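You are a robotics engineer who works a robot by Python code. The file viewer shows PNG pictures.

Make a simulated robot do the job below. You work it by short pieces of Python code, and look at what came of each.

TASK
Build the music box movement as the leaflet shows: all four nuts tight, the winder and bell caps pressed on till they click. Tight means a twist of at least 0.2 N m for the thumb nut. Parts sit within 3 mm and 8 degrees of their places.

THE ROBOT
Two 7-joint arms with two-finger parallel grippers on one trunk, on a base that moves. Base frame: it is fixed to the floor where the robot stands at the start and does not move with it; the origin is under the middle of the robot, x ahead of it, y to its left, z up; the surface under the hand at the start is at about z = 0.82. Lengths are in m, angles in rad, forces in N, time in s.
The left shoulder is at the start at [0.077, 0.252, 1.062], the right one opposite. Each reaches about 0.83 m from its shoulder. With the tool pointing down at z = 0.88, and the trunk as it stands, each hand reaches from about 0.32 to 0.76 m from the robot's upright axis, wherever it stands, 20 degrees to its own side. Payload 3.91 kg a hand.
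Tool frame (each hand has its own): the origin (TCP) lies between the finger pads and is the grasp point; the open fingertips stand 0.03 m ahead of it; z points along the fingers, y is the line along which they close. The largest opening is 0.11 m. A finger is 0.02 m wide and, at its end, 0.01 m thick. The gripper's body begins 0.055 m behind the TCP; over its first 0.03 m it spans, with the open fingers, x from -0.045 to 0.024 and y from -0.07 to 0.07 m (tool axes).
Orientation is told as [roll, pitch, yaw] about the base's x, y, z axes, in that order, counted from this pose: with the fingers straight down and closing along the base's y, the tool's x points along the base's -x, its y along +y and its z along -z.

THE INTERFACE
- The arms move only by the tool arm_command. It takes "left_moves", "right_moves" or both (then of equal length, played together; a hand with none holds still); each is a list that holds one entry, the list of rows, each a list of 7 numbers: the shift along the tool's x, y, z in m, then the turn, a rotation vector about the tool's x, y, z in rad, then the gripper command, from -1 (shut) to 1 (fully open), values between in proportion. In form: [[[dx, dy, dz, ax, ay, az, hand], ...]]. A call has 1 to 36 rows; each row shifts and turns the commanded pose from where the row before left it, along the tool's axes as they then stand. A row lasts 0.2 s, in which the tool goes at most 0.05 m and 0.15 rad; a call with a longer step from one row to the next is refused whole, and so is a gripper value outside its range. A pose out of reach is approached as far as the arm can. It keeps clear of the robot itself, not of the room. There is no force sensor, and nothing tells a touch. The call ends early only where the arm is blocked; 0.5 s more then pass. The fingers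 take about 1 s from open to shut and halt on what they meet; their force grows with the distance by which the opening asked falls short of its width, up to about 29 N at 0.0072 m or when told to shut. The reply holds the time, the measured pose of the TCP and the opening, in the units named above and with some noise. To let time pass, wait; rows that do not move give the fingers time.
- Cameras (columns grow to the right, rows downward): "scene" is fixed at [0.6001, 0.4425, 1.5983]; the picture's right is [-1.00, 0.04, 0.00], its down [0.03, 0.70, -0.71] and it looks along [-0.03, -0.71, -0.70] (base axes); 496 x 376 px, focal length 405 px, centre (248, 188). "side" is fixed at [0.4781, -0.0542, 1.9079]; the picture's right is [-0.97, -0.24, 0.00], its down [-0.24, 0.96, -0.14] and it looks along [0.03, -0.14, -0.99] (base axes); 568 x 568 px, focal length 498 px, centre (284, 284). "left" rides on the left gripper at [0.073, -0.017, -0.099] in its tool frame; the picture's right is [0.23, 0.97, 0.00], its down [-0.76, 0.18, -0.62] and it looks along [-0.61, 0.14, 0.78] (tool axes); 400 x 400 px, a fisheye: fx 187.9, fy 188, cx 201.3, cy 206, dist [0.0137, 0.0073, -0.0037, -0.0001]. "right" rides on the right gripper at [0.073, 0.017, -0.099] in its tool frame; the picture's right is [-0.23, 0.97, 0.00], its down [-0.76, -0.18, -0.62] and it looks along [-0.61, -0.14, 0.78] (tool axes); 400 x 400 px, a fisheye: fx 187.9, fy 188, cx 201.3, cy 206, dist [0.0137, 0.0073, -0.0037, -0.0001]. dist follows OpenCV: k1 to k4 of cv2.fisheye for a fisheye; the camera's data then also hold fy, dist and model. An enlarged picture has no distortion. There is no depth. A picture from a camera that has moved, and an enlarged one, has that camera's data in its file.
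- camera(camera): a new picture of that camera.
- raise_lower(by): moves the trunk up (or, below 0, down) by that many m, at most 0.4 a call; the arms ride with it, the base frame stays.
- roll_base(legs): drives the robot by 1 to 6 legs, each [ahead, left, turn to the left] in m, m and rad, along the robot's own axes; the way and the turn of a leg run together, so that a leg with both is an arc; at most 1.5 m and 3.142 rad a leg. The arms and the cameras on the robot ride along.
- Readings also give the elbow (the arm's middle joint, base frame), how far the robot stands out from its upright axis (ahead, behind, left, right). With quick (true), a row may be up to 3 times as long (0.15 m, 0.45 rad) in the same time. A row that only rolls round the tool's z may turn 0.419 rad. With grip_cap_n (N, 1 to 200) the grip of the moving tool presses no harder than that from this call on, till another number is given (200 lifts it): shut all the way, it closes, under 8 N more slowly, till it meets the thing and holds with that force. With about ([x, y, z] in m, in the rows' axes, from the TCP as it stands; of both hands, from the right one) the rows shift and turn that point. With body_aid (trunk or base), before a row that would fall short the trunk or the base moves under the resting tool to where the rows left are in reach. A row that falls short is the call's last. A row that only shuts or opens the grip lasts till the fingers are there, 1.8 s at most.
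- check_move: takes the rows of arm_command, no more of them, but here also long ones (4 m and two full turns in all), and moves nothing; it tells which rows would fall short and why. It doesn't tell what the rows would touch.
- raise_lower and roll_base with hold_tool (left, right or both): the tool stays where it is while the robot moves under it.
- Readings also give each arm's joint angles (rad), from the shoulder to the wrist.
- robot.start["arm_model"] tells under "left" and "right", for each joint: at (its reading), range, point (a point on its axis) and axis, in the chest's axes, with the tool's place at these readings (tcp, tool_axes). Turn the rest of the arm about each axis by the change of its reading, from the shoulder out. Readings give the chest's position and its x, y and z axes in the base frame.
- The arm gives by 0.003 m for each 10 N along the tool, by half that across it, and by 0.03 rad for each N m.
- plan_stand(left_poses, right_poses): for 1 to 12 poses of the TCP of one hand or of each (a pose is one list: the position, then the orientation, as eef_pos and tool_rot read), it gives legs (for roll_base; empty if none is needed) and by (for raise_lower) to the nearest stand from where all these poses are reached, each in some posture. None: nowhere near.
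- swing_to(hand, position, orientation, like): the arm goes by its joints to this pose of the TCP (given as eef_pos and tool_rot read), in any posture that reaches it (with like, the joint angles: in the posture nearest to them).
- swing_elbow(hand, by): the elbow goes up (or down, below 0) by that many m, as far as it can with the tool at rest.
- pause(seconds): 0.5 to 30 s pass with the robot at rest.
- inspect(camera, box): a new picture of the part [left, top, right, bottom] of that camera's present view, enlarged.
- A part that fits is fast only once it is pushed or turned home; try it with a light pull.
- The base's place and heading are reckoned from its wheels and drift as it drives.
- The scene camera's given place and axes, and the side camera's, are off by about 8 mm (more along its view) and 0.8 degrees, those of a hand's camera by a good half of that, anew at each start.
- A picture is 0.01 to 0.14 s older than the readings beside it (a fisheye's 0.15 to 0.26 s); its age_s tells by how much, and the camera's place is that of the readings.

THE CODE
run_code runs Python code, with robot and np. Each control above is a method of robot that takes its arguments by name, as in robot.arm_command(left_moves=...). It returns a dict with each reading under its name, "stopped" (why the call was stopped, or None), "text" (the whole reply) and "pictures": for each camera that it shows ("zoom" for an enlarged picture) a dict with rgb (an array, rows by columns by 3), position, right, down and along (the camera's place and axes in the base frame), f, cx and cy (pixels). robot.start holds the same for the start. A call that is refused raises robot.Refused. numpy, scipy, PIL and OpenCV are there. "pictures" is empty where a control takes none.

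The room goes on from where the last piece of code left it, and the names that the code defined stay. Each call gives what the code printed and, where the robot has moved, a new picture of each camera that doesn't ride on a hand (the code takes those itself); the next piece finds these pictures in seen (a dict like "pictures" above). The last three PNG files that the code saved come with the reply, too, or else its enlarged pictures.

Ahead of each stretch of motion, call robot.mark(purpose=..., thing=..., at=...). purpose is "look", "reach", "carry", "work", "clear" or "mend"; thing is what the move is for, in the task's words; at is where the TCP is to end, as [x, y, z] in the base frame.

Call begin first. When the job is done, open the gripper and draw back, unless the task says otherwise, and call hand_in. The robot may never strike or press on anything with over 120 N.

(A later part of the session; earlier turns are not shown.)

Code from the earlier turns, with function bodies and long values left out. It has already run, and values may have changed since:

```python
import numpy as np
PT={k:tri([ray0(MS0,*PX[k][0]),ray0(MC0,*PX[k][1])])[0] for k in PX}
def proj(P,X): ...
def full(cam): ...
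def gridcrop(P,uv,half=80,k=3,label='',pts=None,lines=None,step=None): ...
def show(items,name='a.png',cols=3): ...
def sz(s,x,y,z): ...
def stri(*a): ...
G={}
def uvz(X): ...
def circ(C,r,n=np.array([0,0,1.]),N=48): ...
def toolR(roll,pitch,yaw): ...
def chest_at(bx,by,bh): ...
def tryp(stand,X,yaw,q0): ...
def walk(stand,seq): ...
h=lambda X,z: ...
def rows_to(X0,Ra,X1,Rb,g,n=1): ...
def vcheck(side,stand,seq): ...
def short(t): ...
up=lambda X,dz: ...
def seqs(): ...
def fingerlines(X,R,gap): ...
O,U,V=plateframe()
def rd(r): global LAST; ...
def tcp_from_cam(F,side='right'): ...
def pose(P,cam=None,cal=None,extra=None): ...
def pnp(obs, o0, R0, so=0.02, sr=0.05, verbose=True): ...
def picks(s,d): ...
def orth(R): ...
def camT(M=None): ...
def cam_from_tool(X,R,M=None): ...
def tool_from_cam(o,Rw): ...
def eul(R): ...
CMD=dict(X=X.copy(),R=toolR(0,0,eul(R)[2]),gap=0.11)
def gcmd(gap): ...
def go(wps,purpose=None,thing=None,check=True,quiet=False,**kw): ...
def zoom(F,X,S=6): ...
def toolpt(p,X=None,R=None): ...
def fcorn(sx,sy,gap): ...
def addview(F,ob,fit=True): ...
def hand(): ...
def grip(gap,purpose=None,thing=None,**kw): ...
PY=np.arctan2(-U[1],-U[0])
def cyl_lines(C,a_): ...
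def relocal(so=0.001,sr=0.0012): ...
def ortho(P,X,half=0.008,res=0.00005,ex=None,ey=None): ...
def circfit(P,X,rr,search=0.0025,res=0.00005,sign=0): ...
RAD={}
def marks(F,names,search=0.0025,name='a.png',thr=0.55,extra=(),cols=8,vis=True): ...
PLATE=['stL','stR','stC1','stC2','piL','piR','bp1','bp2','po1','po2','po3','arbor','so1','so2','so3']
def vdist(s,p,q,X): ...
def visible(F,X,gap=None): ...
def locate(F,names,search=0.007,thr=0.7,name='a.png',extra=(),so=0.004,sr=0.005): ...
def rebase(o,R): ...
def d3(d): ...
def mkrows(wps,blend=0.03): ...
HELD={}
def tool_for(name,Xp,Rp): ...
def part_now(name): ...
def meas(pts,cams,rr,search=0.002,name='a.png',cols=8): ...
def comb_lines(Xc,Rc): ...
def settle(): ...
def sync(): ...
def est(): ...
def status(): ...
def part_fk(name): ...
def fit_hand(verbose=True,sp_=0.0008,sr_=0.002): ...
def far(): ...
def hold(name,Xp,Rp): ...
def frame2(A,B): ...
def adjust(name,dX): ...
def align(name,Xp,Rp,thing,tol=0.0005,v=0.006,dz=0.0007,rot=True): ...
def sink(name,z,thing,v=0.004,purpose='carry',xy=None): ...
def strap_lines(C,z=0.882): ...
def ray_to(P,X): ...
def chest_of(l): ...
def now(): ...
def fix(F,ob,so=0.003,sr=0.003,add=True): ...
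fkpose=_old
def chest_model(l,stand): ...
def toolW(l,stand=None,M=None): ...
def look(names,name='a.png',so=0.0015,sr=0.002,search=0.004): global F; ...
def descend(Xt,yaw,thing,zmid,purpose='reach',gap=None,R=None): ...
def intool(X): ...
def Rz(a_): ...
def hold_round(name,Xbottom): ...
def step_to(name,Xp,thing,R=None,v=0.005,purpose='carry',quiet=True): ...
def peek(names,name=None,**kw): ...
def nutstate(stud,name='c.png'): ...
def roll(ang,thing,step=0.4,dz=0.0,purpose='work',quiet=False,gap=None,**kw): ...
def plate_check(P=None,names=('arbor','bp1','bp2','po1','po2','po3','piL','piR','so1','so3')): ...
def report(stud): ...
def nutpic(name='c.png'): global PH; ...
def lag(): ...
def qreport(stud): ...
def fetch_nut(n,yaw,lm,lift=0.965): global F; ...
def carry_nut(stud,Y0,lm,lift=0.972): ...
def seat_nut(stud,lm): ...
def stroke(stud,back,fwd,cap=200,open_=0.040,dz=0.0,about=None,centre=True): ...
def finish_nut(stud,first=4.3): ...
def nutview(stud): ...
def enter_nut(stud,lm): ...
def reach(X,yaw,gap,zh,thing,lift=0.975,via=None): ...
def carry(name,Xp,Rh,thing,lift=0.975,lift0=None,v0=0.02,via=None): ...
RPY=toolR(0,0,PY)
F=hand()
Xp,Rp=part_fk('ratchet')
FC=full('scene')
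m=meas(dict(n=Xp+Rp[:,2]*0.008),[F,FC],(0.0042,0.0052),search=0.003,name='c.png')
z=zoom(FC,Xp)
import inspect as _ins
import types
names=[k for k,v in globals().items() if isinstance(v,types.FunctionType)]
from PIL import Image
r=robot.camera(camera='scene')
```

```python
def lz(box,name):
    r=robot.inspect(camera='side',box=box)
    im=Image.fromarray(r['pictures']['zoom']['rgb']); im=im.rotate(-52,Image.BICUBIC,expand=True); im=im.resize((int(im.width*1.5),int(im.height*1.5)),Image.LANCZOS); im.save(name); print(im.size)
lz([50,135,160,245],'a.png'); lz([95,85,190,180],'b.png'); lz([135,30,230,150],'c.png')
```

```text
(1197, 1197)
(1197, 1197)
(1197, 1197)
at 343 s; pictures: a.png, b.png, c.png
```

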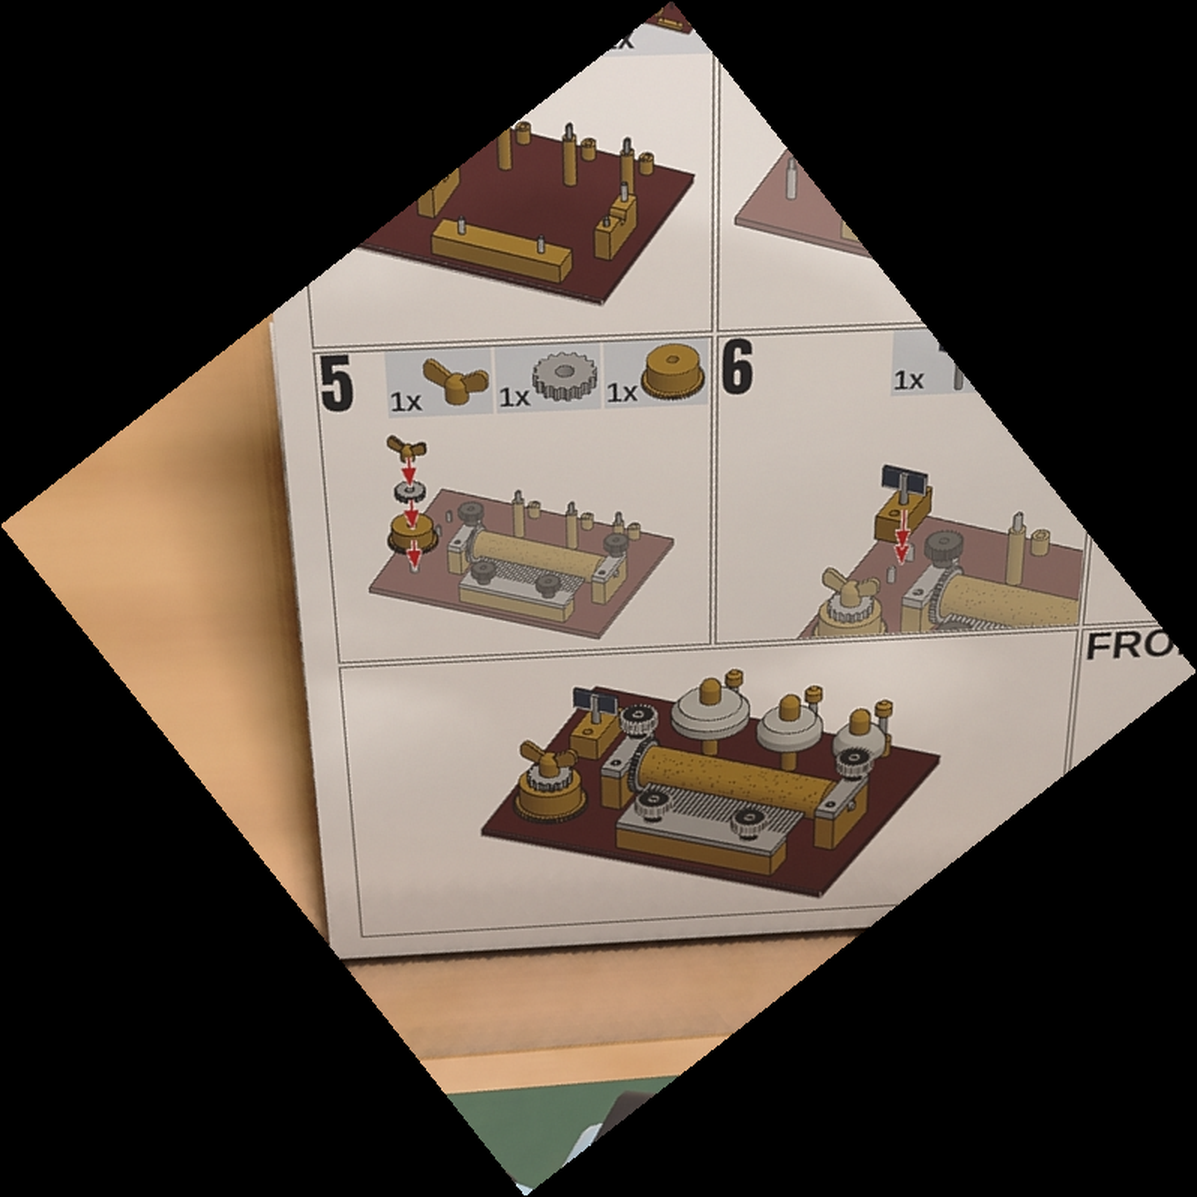

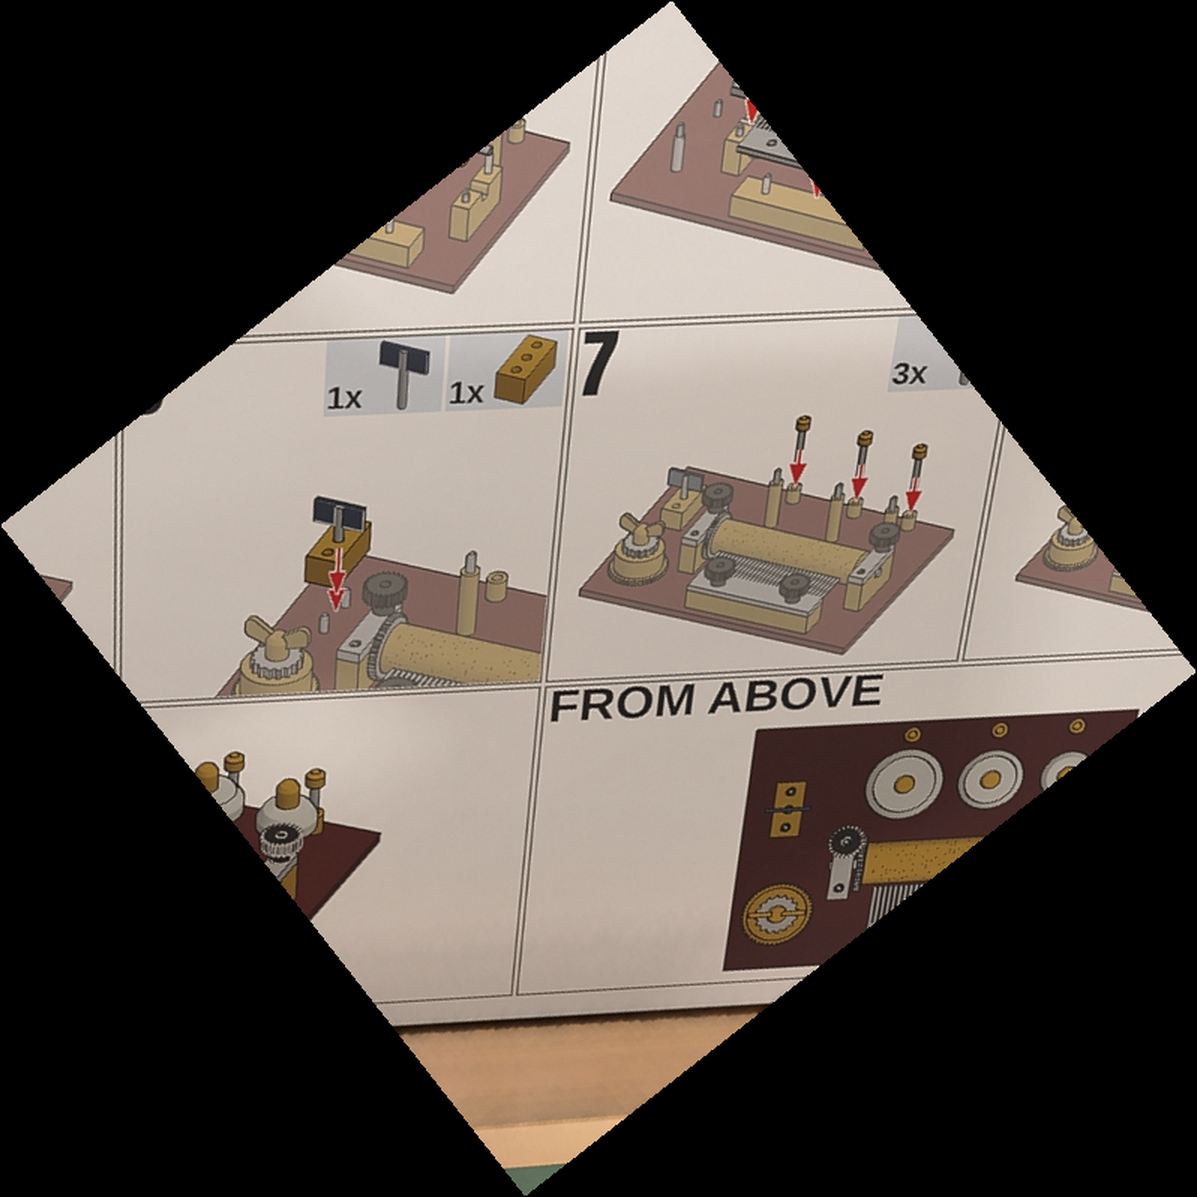

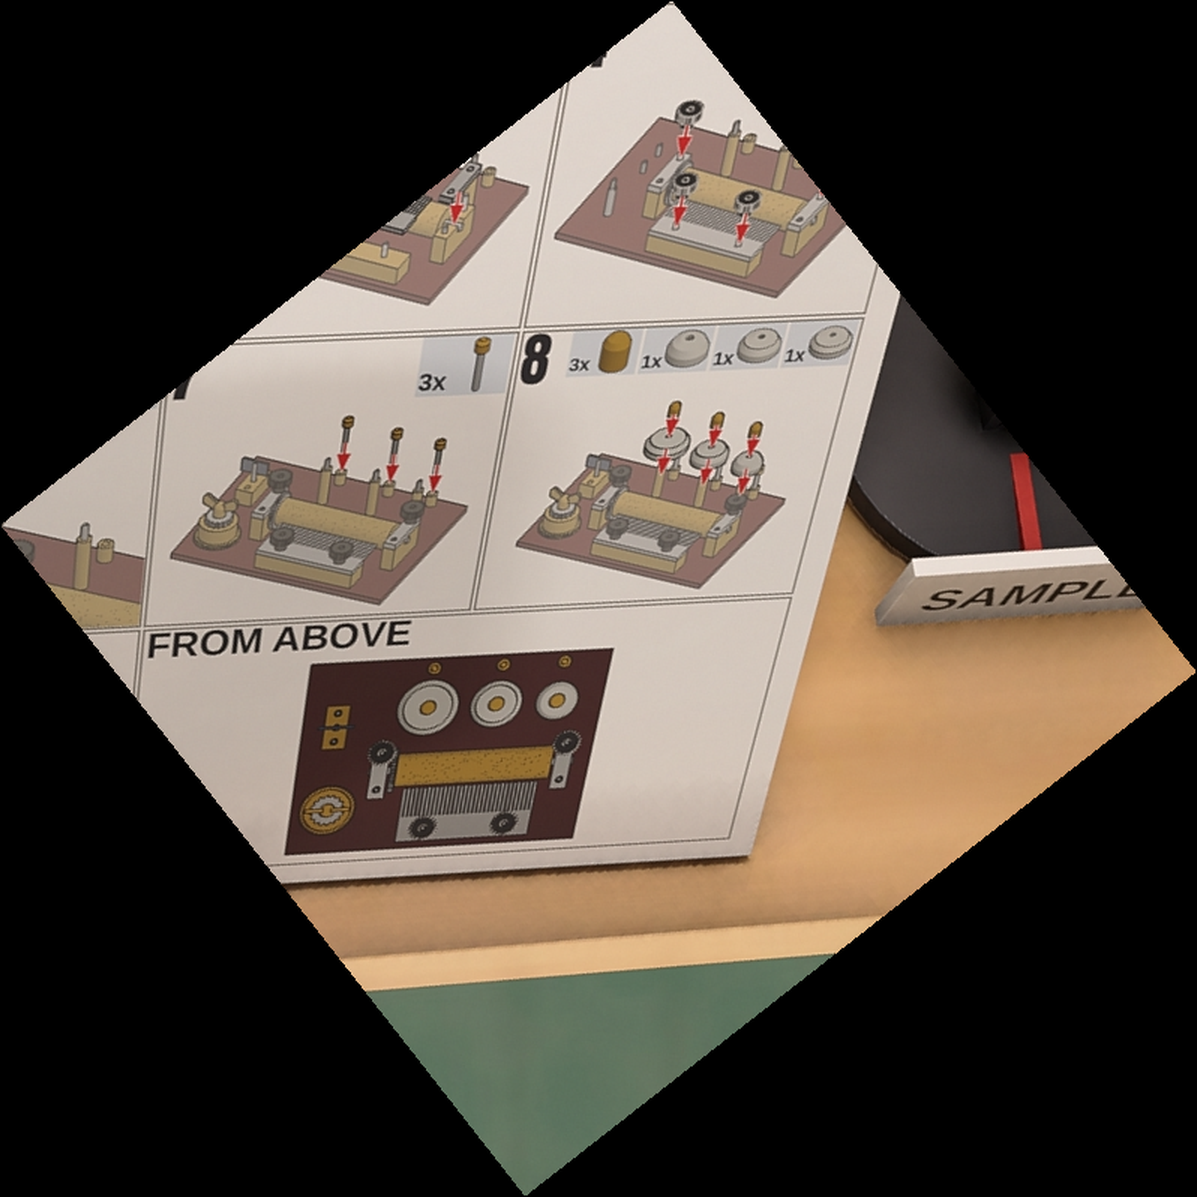

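```python
far()
carry('ratchet',up(PT['arbor'],0.010),RPY,'ratchet wheel',lift=0.955)
lm=[k for k in PLATE if k!='arbor']
ob=look(lm)
P_,R_=part_fk('ratchet'); print('part',uvz(P_))
S=full('scene')
res=meas({'hole':up(P_,0.008)},[F,S],RAD['ratchet'],search=0.003,name='b.png')
zf=zoom(F,P_,4); zs=zoom(S,P_,6)
L=[circ(P_,0.016),circ(up(P_,0.008),0.016),circ(up(P_,0.008),0.0048),circ(h(PT['arbor'],0.867),0.02)]
show([gridcrop(zf,proj(zf,P_),140,2,'hand',lines=L),gridcrop(zs,proj(zs,P_),140,2,'scene',lines=L)],'c.png',2)
```

```text
t 346.3 fk uvz [-0.0449 -0.0402  0.93  ] eul [ 0.0044 -0.0011  1.3712] | fk-cmd [ 0.6 -0.2  3. ] eef-fk [-0.3 -0.5 -0.5] rot err [2.  4.1 5.6] | gap 0.0315 | q [-0.846  0.756  1.745  2.377  1.698 -1.859 -0.969]
['piL', 'bp1', 'bp2', 'po1', 'NL', 'NC1']
FIX n=6 uvz [-0.0445 -0.0404  0.9304] eul [ 0.0048 -0.0014  1.3689] true-fk [ 0.4 -0.3  0.4] LOC [ 0.4 -0.3  0.4]
part [-0.0442 -0.0406  0.8996]
hole right offset [-0.2  0.1  0. ] score 0.59
hole scene offset [-0.2 -0.1  0. ] score 0.98
at 346 s; pictures: scene, side, a.png, b.png, c.png
```

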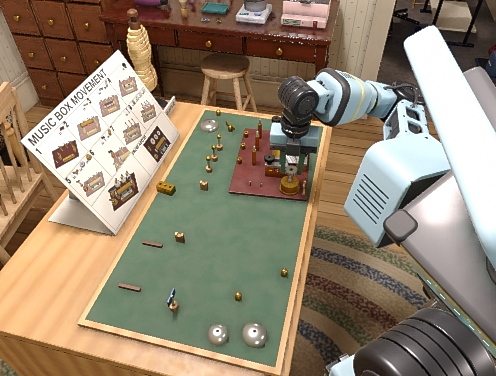

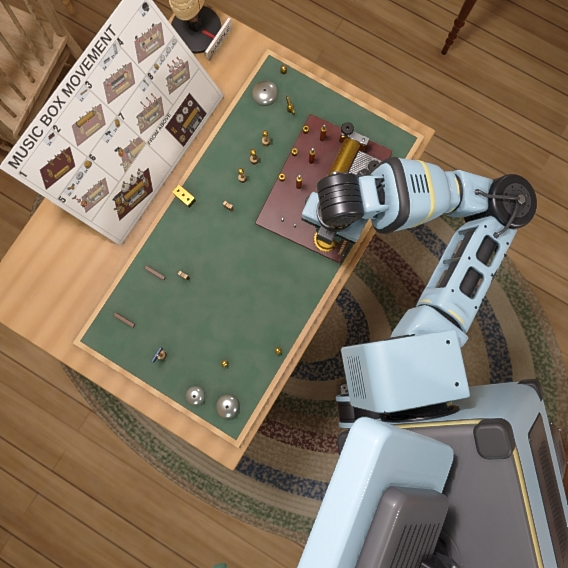

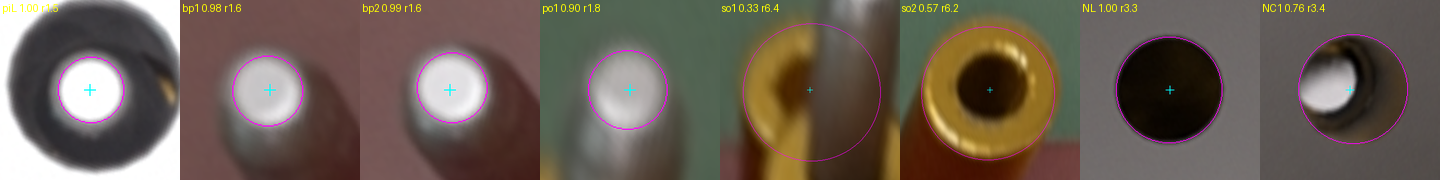

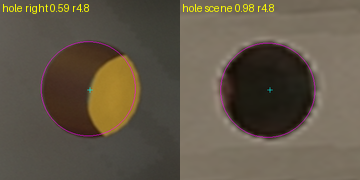

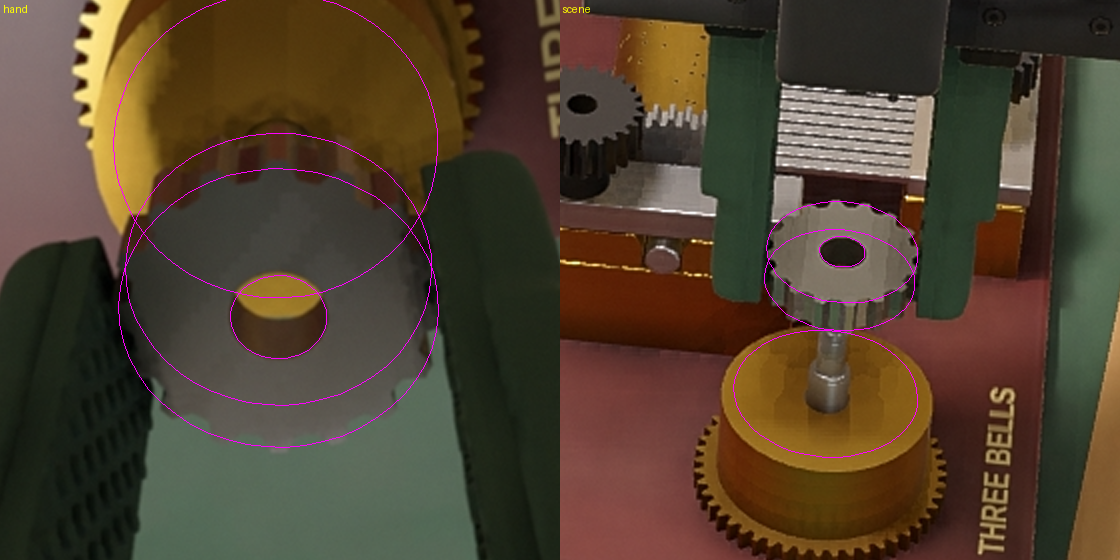

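```python
adjust('ratchet',res[('hole','scene')]-up(P_,0.008))
step_to('ratchet',h(PT['arbor'],0.879),'ratchet wheel',R=RPY,v=0.008); settle()
lm=['piL','bp1','bp2','po1','NL','po2']
ob=peek(lm)
P_,R_=part_fk('ratchet'); print('part',uvz(P_),'arbor',uvz(PT['arbor']))
S=full('scene')
res=meas({'hole':up(P_,0.008)},[F,S],RAD['ratchet'],search=0.002,name='b.png')
zf=zoom(F,P_,4); zs=zoom(S,P_,6)
L=[circ(P_,0.016),circ(up(P_,0.008),0.016),circ(up(P_,0.008),0.0048),circ(PT['arbor'],0.0016)]
show([gridcrop(zf,proj(zf,P_),140,2,'hand',lines=L),gridcrop(zs,proj(zs,P_),140,2,'scene',lines=L)],'c.png',2)
```

```text
t 347.8 fk uvz [-0.0453 -0.0388  0.909 ] eul [-0.0041 -0.0019  1.3649] | fk-cmd [-0.   1.2 -0.8] eef-fk [-1.6  0.2 -0.1] rot err [ 1.1 -4.4 -0.7] | gap 0.0315 | q [-0.836  0.737  1.662  2.391  1.632 -1.803 -0.977]
['piL', 'bp1', 'bp2', 'po1', 'NL']
FIX n=5 uvz [-0.0458 -0.0389  0.909 ] eul [-0.0019 -0.0032  1.369 ] true-fk [-0.5 -0.1  0. ] LOC [-0.1 -0.4  0.5]
part [-0.0458 -0.0389  0.8782] arbor [-0.0452 -0.04    0.8862]
hole right offset [ 0.6 -0.1  0. ] score 0.47
hole scene offset [-0.2 -0.1  0. ] score 0.98
at 348 s; pictures: scene, side, b.png, c.png
```

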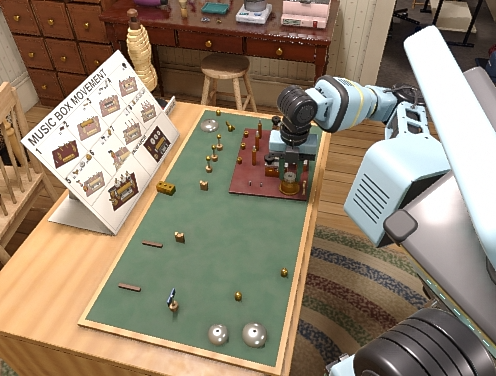

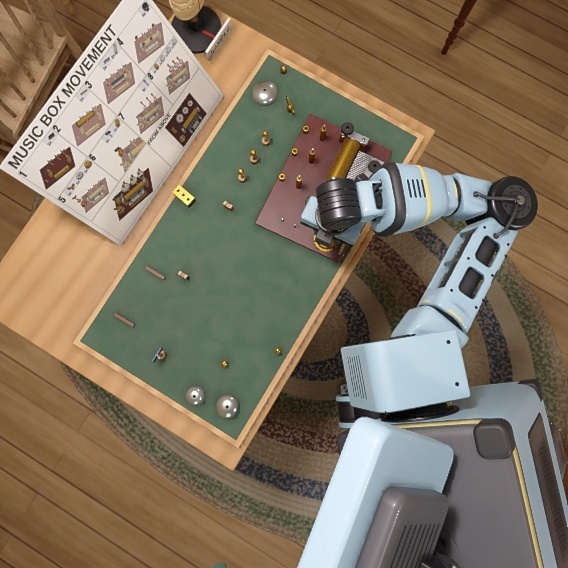

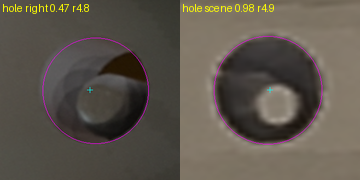

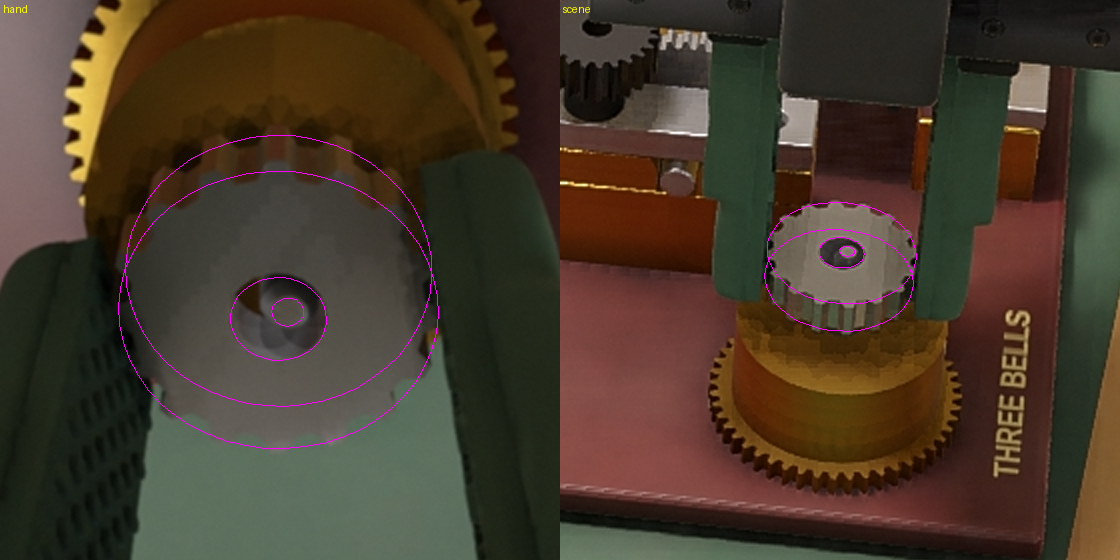

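```python
step_to('ratchet',h(PT['arbor'],0.8758),'ratchet wheel',v=0.003); status(); print('part',uvz(part_fk('ratchet')[0]))
e=(part_fk('ratchet')[0]-PT['arbor'])[:2]; print(e)
if np.linalg.norm(e)<0.0008:
    sink('ratchet',0.8672,'ratchet wheel',v=0.005,xy=PT['arbor'])
    settle()
    P_,R_=part_fk('ratchet'); F=hand(); S=full('scene')
    zf=zoom(F,P_,4); zs=zoom(S,P_,6)
    L=[circ(P_,0.016),circ(up(P_,0.008),0.016),circ(up(P_,0.008),0.0048),circ(PT['arbor'],0.0016)]
    show([gridcrop(zf,proj(zf,P_),140,2,'hand',lines=L),gridcrop(zs,proj(zs,P_),140,2,'scene',lines=L)],'c.png',2)
```

```text
t 348.3 fk uvz [-0.0447 -0.0408  0.9058] eul [ 0.0015 -0.0036  1.3709] | fk-cmd [ 0.   0.2 -1.6] eef-fk [ 0.3 -0.2  0.4] rot err [3.8 0.8 5.3] | gap 0.0315 | q [-0.836  0.728  1.651  2.393  1.625 -1.798 -0.986]
part [-0.0447 -0.0409  0.875 ]
[-0.001  -0.0003]
at 348 s; pictures: scene, side
```

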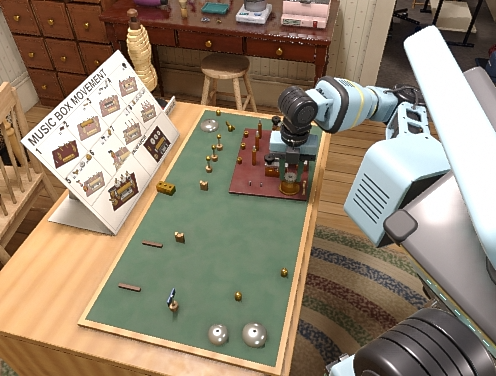

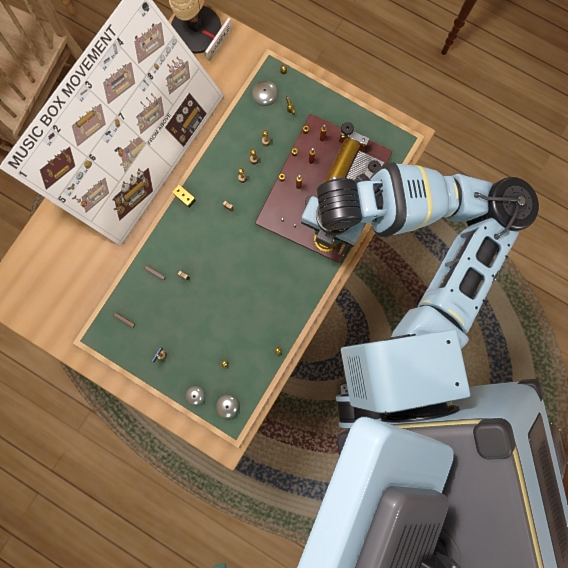

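```python
sink('ratchet',0.8674,'ratchet wheel',v=0.004,xy=PT['arbor'])
settle()
def partview(name,L,S_h=4,S_s=6,fn='c.png',X=None,side=False):
    global F,S
    P_=part_fk(name)[0] if X is None else X
    F=hand(); S=full('scene'); zf=zoom(F,P_,S_h); zs=zoom(S,P_,S_s)
    it=[gridcrop(zf,proj(zf,P_),140,2,'hand',lines=L),gridcrop(zs,proj(zs,P_),140,2,'scene',lines=L)]
    if side:
        T_=full('side'); zt=zoom(T_,P_,6); it.append(gridcrop(zt,proj(zt,P_),140,2,'side',lines=L))
    show(it,fn,len(it))
P_,R_=part_fk('ratchet')
partview('ratchet',[circ(P_,0.016),circ(up(P_,0.008),0.016),circ(up(P_,0.008),0.0048),circ(PT['arbor'],0.0016)])
```

```text
t 349.0 fk uvz [-0.0468 -0.0395  0.8993] eul [-0.0003 -0.0028  1.3718] | fk-cmd [-1.7  1.1 -0.6] eef-fk [ 1.9 -1.8 -0.8] rot err [ 2.7 -0.8  6.2] | gap 0.0315 | q [-0.834  0.73   1.623  2.398  1.604 -1.78  -0.981]
part [-0.0468 -0.0395  0.8684]
t 349.5 fk uvz [-0.0465 -0.0392  0.8992] eul [-0.0013 -0.0011  1.3713] | fk-cmd [-1.4  1.3 -0.7] eef-fk [ 1.6 -2.  -0.9] rot err [ 0.8 -1.5  5.8] | gap 0.0315 | q [-0.834  0.73   1.623  2.398  1.602 -1.78  -0.981]
at 350 s; pictures: scene, side, c.png
```

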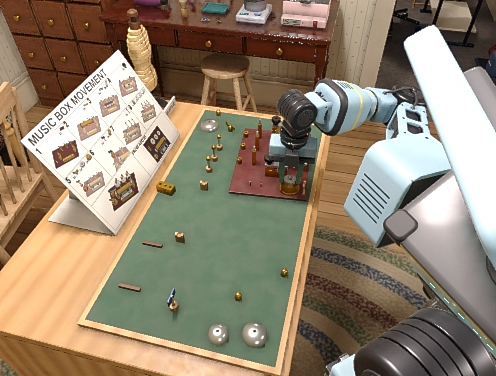

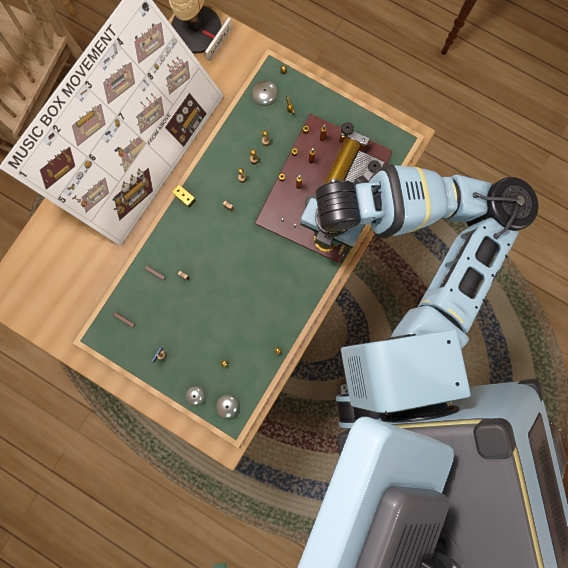

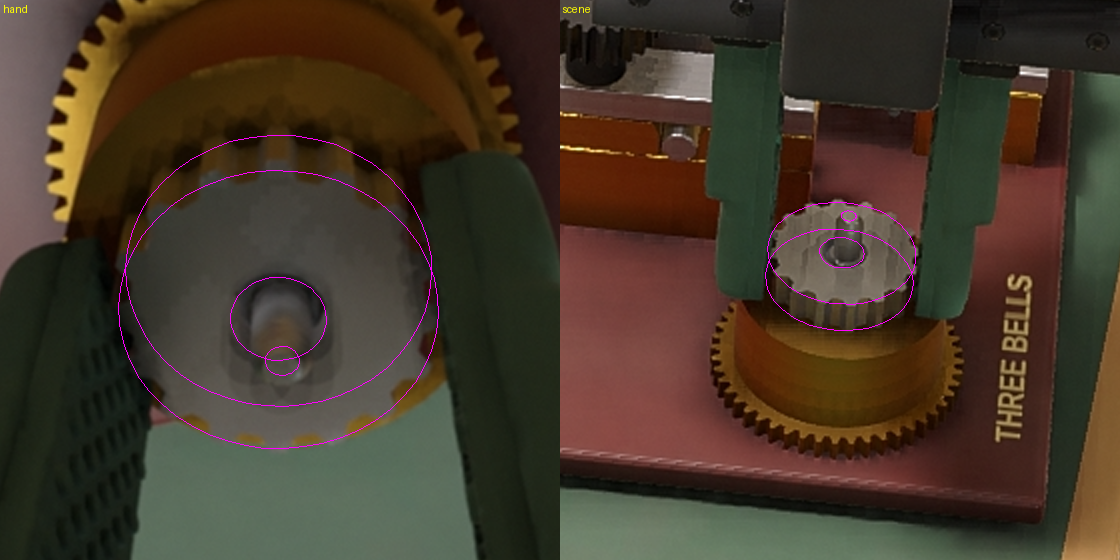

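```python
S=full('scene'); T_=full('side'); Xw=G['wind']
wd=G['w1']-G['w2']; wd[2]=0; wd/=np.linalg.norm(wd); print(np.degrees(np.arctan2(wd[1],wd[0])))
L=[circ(h(Xw,0.829),0.007),circ(h(Xw,0.843),0.007),[G['w1'],G['w2']]]
zs=zoom(S,Xw,6); zt=zoom(T_,Xw,6)
show([gridcrop(zs,proj(zs,Xw),70,4,'scene',lines=L),gridcrop(zt,proj(zt,Xw),70,4,'side',lines=L),gridcrop(zs,proj(zs,Xw),70,4,'scene'),gridcrop(zt,proj(zt,Xw),70,4,'side')],'a.png',2)
```

```text
-56.56344832465991
at 350 s; pictures: a.png
```

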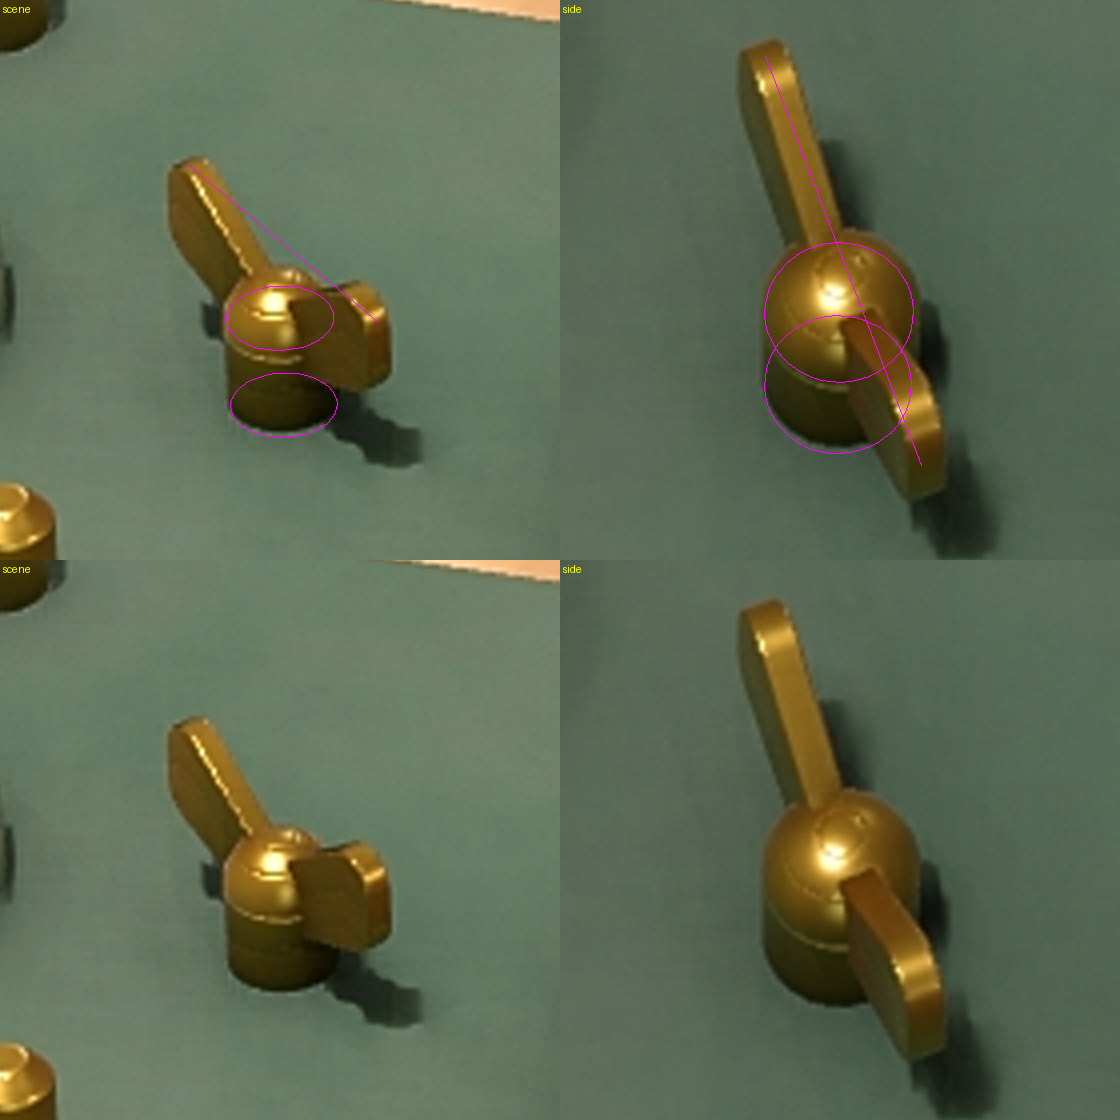

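```python
a1,e1=stri(('a',196,164),('a',770,70)); a2,e2=stri(('a',365,291),('a',917,405)); print(a1,e1,a2,e2,(a1+a2)/2)
wd=a1-a2; wd[2]=0; wd/=np.linalg.norm(wd); print(np.degrees(np.arctan2(wd[1],wd[0])))
print(stri(('a',278,281),('a',841,277)))
Xw=h((a1+a2)/2,0.849)
L=[circ(h(Xw,0.829),0.0074),circ(h(Xw,0.842),0.0074),circ(Xw,0.0022),[a1,a2]]
show([gridcrop(zs,proj(zs,Xw),70,4,'scene',lines=L),gridcrop(zt,proj(zt,Xw),70,4,'side',lines=L)],'b.png',2)
```

```text
[ 0.612  -0.6093  0.8576] 0.08 [ 0.5908 -0.5804  0.8575] 0.06 [ 0.6014 -0.5948  0.8575]
-53.841475724635416
(array([ 0.6018, -0.5957,  0.8484]), np.float64(0.02))
at 350 s; pictures: b.png
```

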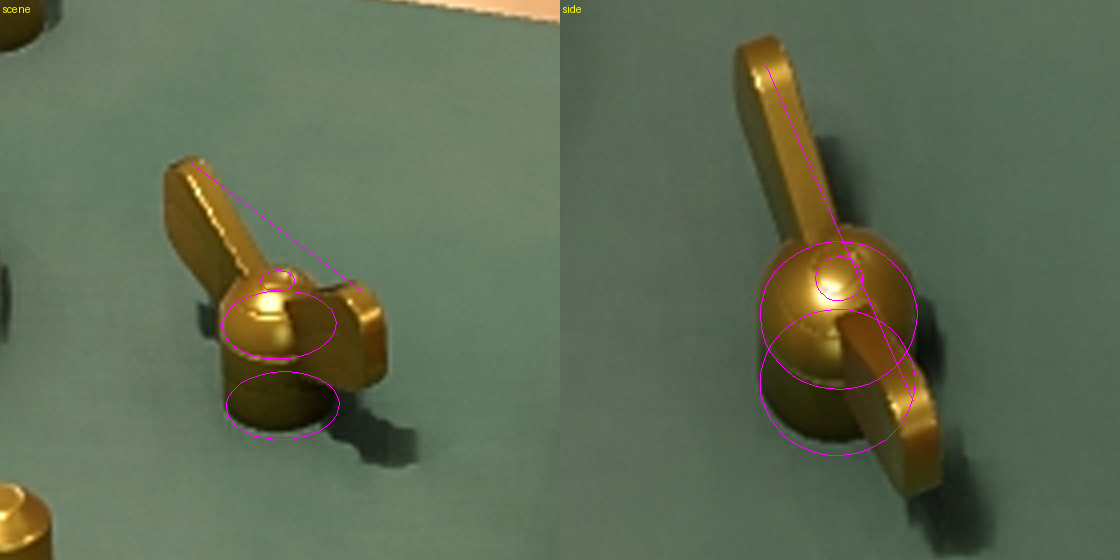

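```python
G['wind']=np.array([0.6017,-0.5960,0.849]); WY=np.radians(125.0)
sink('ratchet',0.8671,'ratchet wheel',v=0.004)
grip(0.040,'clear','ratchet wheel')
far()
wp=[dict(X=h(CMD['X'],0.935),b=0.01),dict(X=h(CMD['X']+0.02*U,0.958),b=0.02),dict(X=h(G['wind'],0.958),yaw=WY,gap=0.032,b=0.03,w=0.14),dict(X=h(G['wind'],0.895),v=0.03)]
go(wp,'reach','winder',quiet=True); settle()
ob=look(['so1','so2','so3','po1','po2','po3','NR','piR','bellL','NL','NC2'])
Xw=G['wind']
def winder_lines(Xb,d):
    return [circ(Xb,0.0074),circ(up(Xb,0.013),0.0074),circ(up(Xb,0.0195),0.0022),[up(Xb,0.0285)+0.018*d,up(Xb,0.0285)-0.018*d]]
wd=np.array([np.cos(WY),np.sin(WY),0])
zf=zoom(F,Xw,4); S=full('scene'); zs=zoom(S,up(PT['arbor'],-0.01),6); T_=full('side'); zt=zoom(T_,up(PT['arbor'],-0.01),6)
L2=[circ(h(PT['arbor'],0.875),0.016),circ(h(PT['arbor'],0.875),0.0048),circ(h(PT['arbor'],0.867),0.016)]
show([gridcrop(zf,proj(zf,Xw),140,2,'hand',lines=winder_lines(h(Xw,0.829),wd)),gridcrop(zs,proj(zs,up(PT['arbor'],-0.01)),70,4,'scene',lines=L2),gridcrop(zt,proj(zt,up(PT['arbor'],-0.01)),70,4,'side',lines=L2)],'b.png',3)
```

```text
t 350.1 fk uvz [-0.0458 -0.0393  0.8978] eul [-0.0002 -0.0021  1.3705] | fk-cmd [-0.7  1.2 -0.8] eef-fk [ 1.1 -1.9  0. ] rot err [ 2.  -0.6  4.9] | gap 0.0314 | q [-0.834  0.728  1.618  2.396  1.599 -1.777 -0.984]
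part [-0.0458 -0.0393  0.867 ]
t 350.7 fk uvz [-0.0463 -0.0388  0.8971] eul [ 0.0018 -0.0022  1.3717] | fk-cmd [-1.2  1.7 -1.5] eef-fk [ 1.7 -0.3  0.2] rot err [2.5 1.3 6.1] | gap 0.0407 | q [-0.834  0.731  1.616  2.395  1.599 -1.777 -0.983]
t 354.1 fk uvz [0.1981 0.161  0.8967] eul [0.0013 0.0024 2.1752] | fk-cmd [ 0.7 -1.8  1.7] eef-fk [ 0.4 -0.5  1.7] rot err [-2.8 -0.3 -6.4] | gap 0.0318 | q [-0.827  1.311  1.606  0.902  1.398 -1.705 -2.714]
['bellL']
FIX n=1 uvz [0.1971 0.1608 0.897 ] eul [0.0011 0.0022 2.1753] true-fk [-1.  -0.2  0.3] LOC [-1.  -0.2  0.3]
at 354 s; pictures: scene, side, a.png, b.png
```

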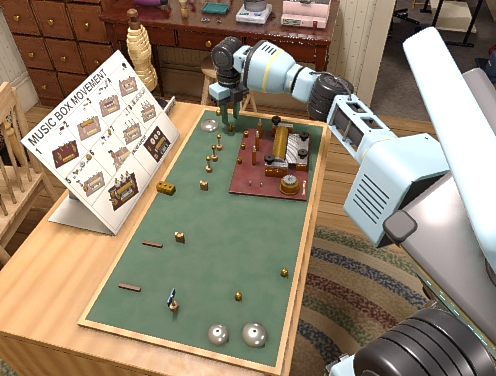

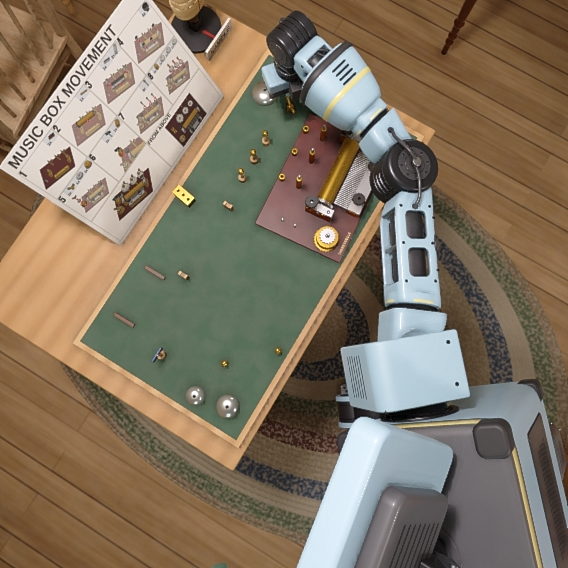

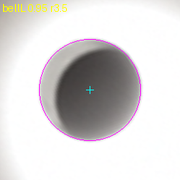

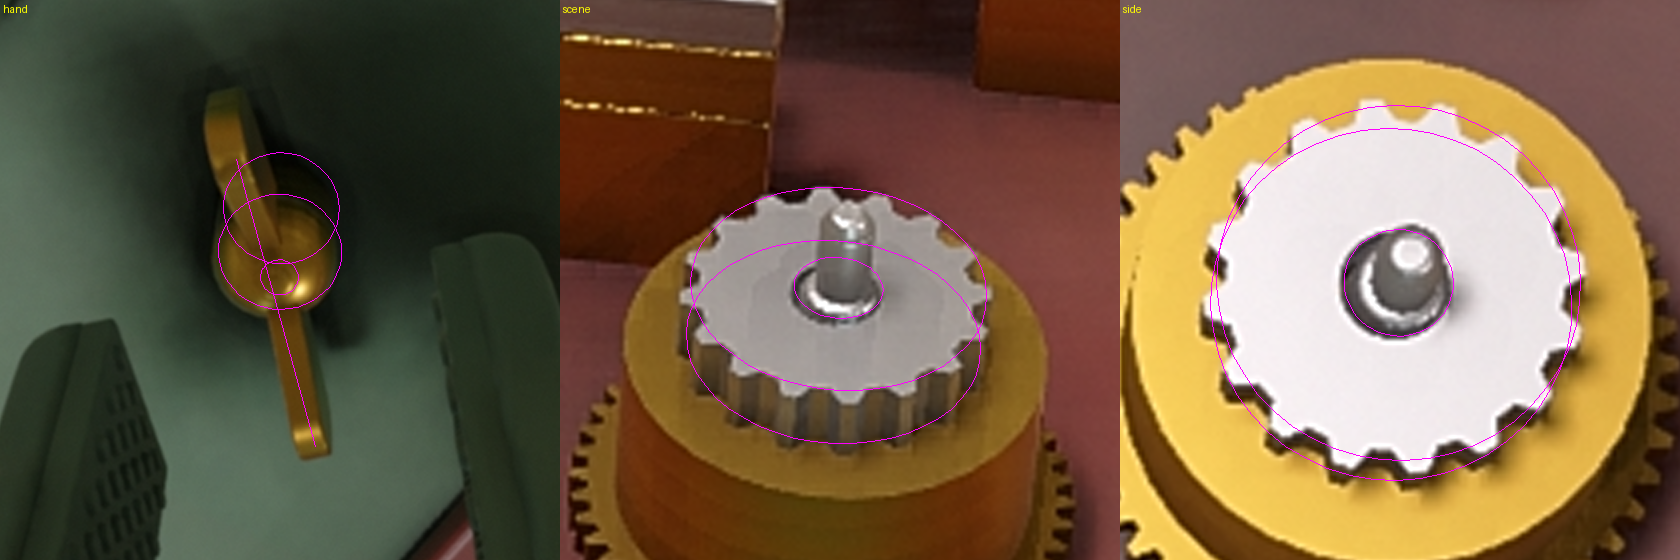

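```python
Xh=sz('b',274,255,0.842); print(Xh,G['wind'])
Xw=h(0.5*(Xh+G['wind']),0.829)
descend(h(Xw,0.8620),WY,'winder',0.868)
grip(0.0,'reach','winder',grip_cap_n=15); settle()
hold_round('winder',Xw); print(HELD['winder'][0])
F=hand(); S=full('scene')
P_,R_=part_fk('winder')
partview('winder',winder_lines(P_,R_[:,0]))
```

```text
[ 0.6023 -0.5955  0.842 ] [ 0.6017 -0.596   0.849 ]
t 355.0 fk uvz [0.1974 0.163  0.8675] eul [0.0018 0.0014 2.1845] | fk-cmd [ 0.3  0.  -0.5] eef-fk [ 0.8  0.1 -0.9] rot err [-2.2  0.7  2.8] | gap 0.0318 | q [-0.805  1.311  1.48   0.89   1.459 -1.62  -2.723]
t 355.6 fk uvz [0.1971 0.1643 0.8615] eul [0.0018 0.0021 2.1854] | fk-cmd [ 0.3  1.3 -1. ] eef-fk [ 0.9 -1.3  0.1] rot err [-2.8  0.3  3.8] | gap 0.0318 | q [-0.798  1.314  1.452  0.885  1.471 -1.602 -2.724]
t 356.7 fk uvz [0.1973 0.1642 0.8615] eul [0.0027 0.0025 2.1854] | fk-cmd [ 0.4  1.2 -1. ] eef-fk [ 0.8 -1.3 -0.2] rot err [-3.6  0.8  3.7] | gap 0.0146 | q [-0.798  1.314  1.452  0.885  1.47  -1.602 -2.724]
t 357.2 fk uvz [0.1973 0.1642 0.8615] eul [0.0027 0.0025 2.1854] | fk-cmd [ 0.4  1.2 -1. ] eef-fk [ 0.8 -1.3 -0.2] rot err [-3.6  0.8  3.7] | gap 0.0145 | q [-0.798  1.314  1.452  0.885  1.47  -1.602 -2.724]
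[-0.001   0.0006  0.0325]
at 357 s; pictures: scene, side, c.png
```

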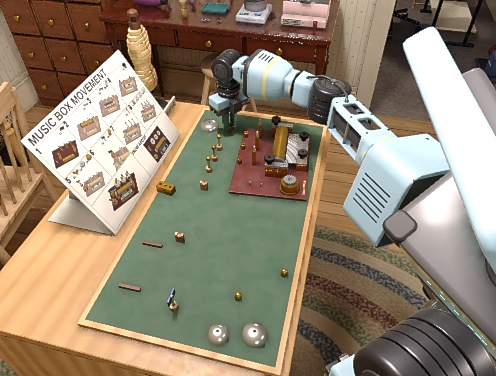

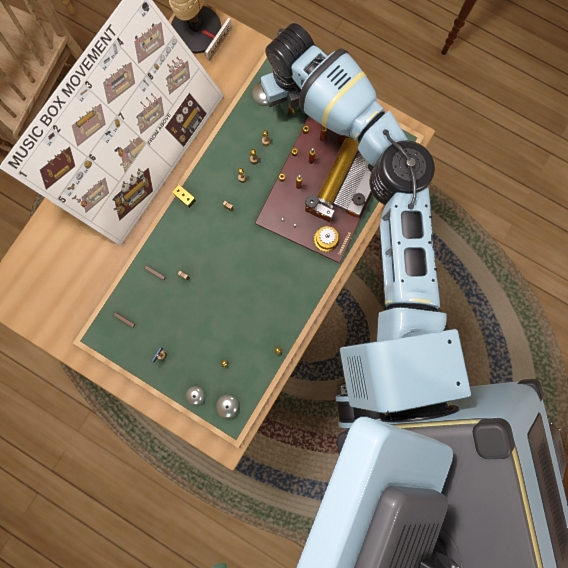

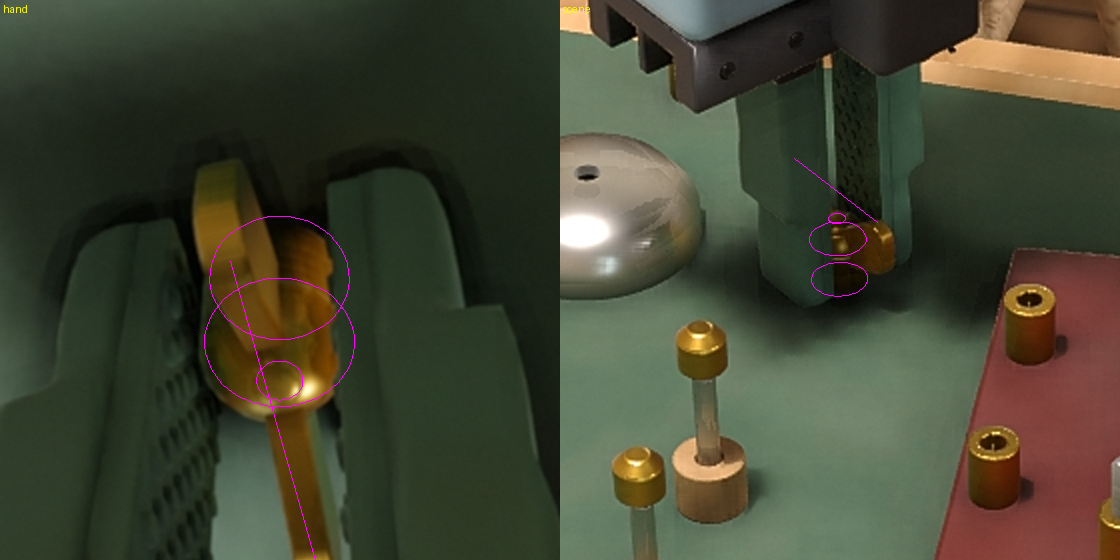

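```python
HELD['winder']=(np.array([-0.0016,0.0,0.0325]),HELD['winder'][1])
far()
carry('winder',up(PT['arbor'],0.008),RPY,'winder',lift=0.958)
lm=['piL','bp1','bp2','po1','NL','po2']
ob=look(lm)
P_,R_=part_fk('winder'); print('part',uvz(P_),eul(R_))
partview('winder',winder_lines(P_,R_[:,0])+[circ(PT['arbor'],0.0016)],S_h=6,X=up(P_,0.01))
```

```text
t 360.8 fk uvz [-0.0454 -0.0394  0.9258] eul [-0.0026 -0.0057  1.3638] | fk-cmd [-1.8  0.6 -0.9] eef-fk [ 0.7 -1.9  0.6] rot err [ 5.  -3.7 -1.8] | gap 0.0145 | q [-0.918  0.737  1.785  2.377  1.726 -1.799 -0.977]
['piL', 'bp1', 'bp2', 'po1', 'NL']
FIX n=5 uvz [-0.0442 -0.0409  0.9275] eul [-0.0012 -0.0058  1.3649] true-fk [ 1.1 -1.5  1.7] LOC [ 1.1 -1.5  1.7]
part [-0.046  -0.0409  0.895 ] [-3.1377  0.0082 -1.7767]
at 361 s; pictures: scene, side, a.png, c.png
```

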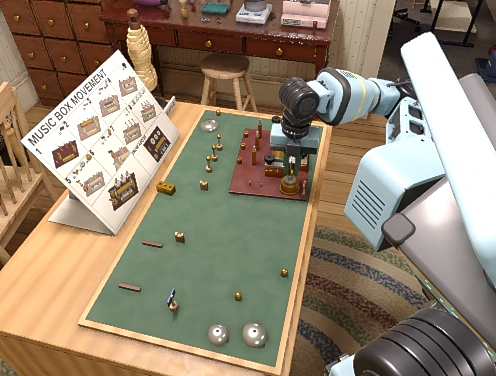

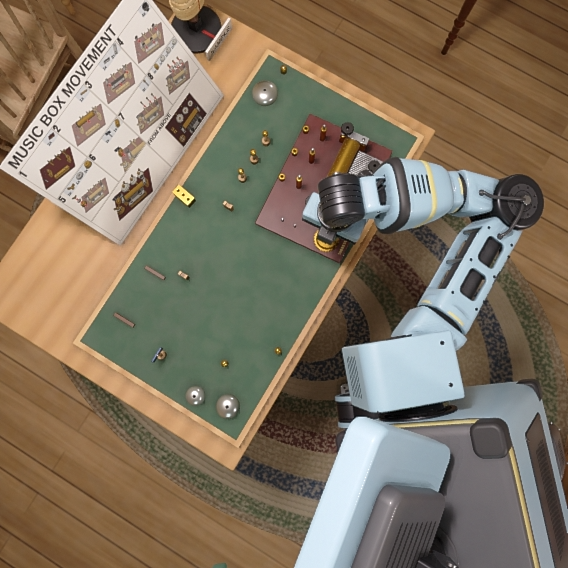

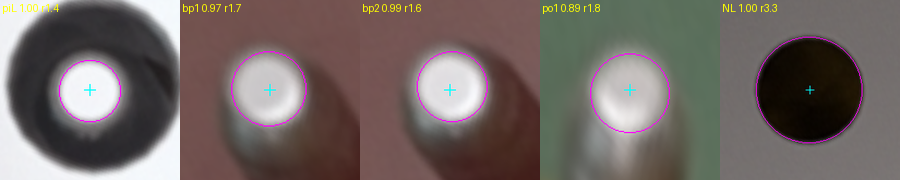

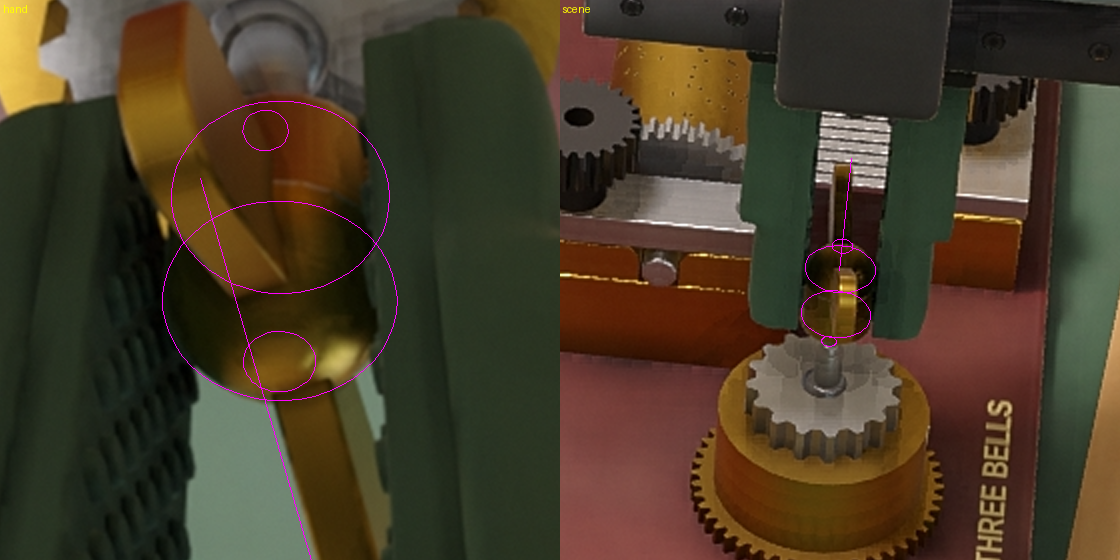

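```python
RW=toolR(0,0,PY-0.09)
step_to('winder',up(PT['arbor'],0.001),'winder',R=RW,v=0.004); settle()
ob=peek(lm)
P_,R_=part_fk('winder'); print('part',uvz(P_),'arbor',uvz(PT['arbor']))
partview('winder',winder_lines(P_,U)+[circ(PT['arbor'],0.0016)],S_h=6,X=up(P_,0.01))
```

```text
t 361.9 fk uvz [-0.043  -0.0407  0.9198] eul [-0.0034  0.0032  1.2783] | fk-cmd [ 0.6 -0.6  0.1] eef-fk [ 0.2 -0.7 -0.4] rot err [-4.  -2.3  2.7] | gap 0.0145 | q [-0.923  0.73   1.758  2.384  1.698 -1.778 -0.895]
['piL', 'bp1', 'bp2', 'po1', 'NL']
FIX n=5 uvz [-0.0432 -0.0407  0.9197] eul [-0.0023  0.0027  1.2777] true-fk [-0.2  0.  -0.1] LOC [ 1.  -1.5  1.6]
part [-0.0447 -0.0405  0.8872] arbor [-0.0452 -0.04    0.8862]
at 362 s; pictures: scene, side, c.png
```

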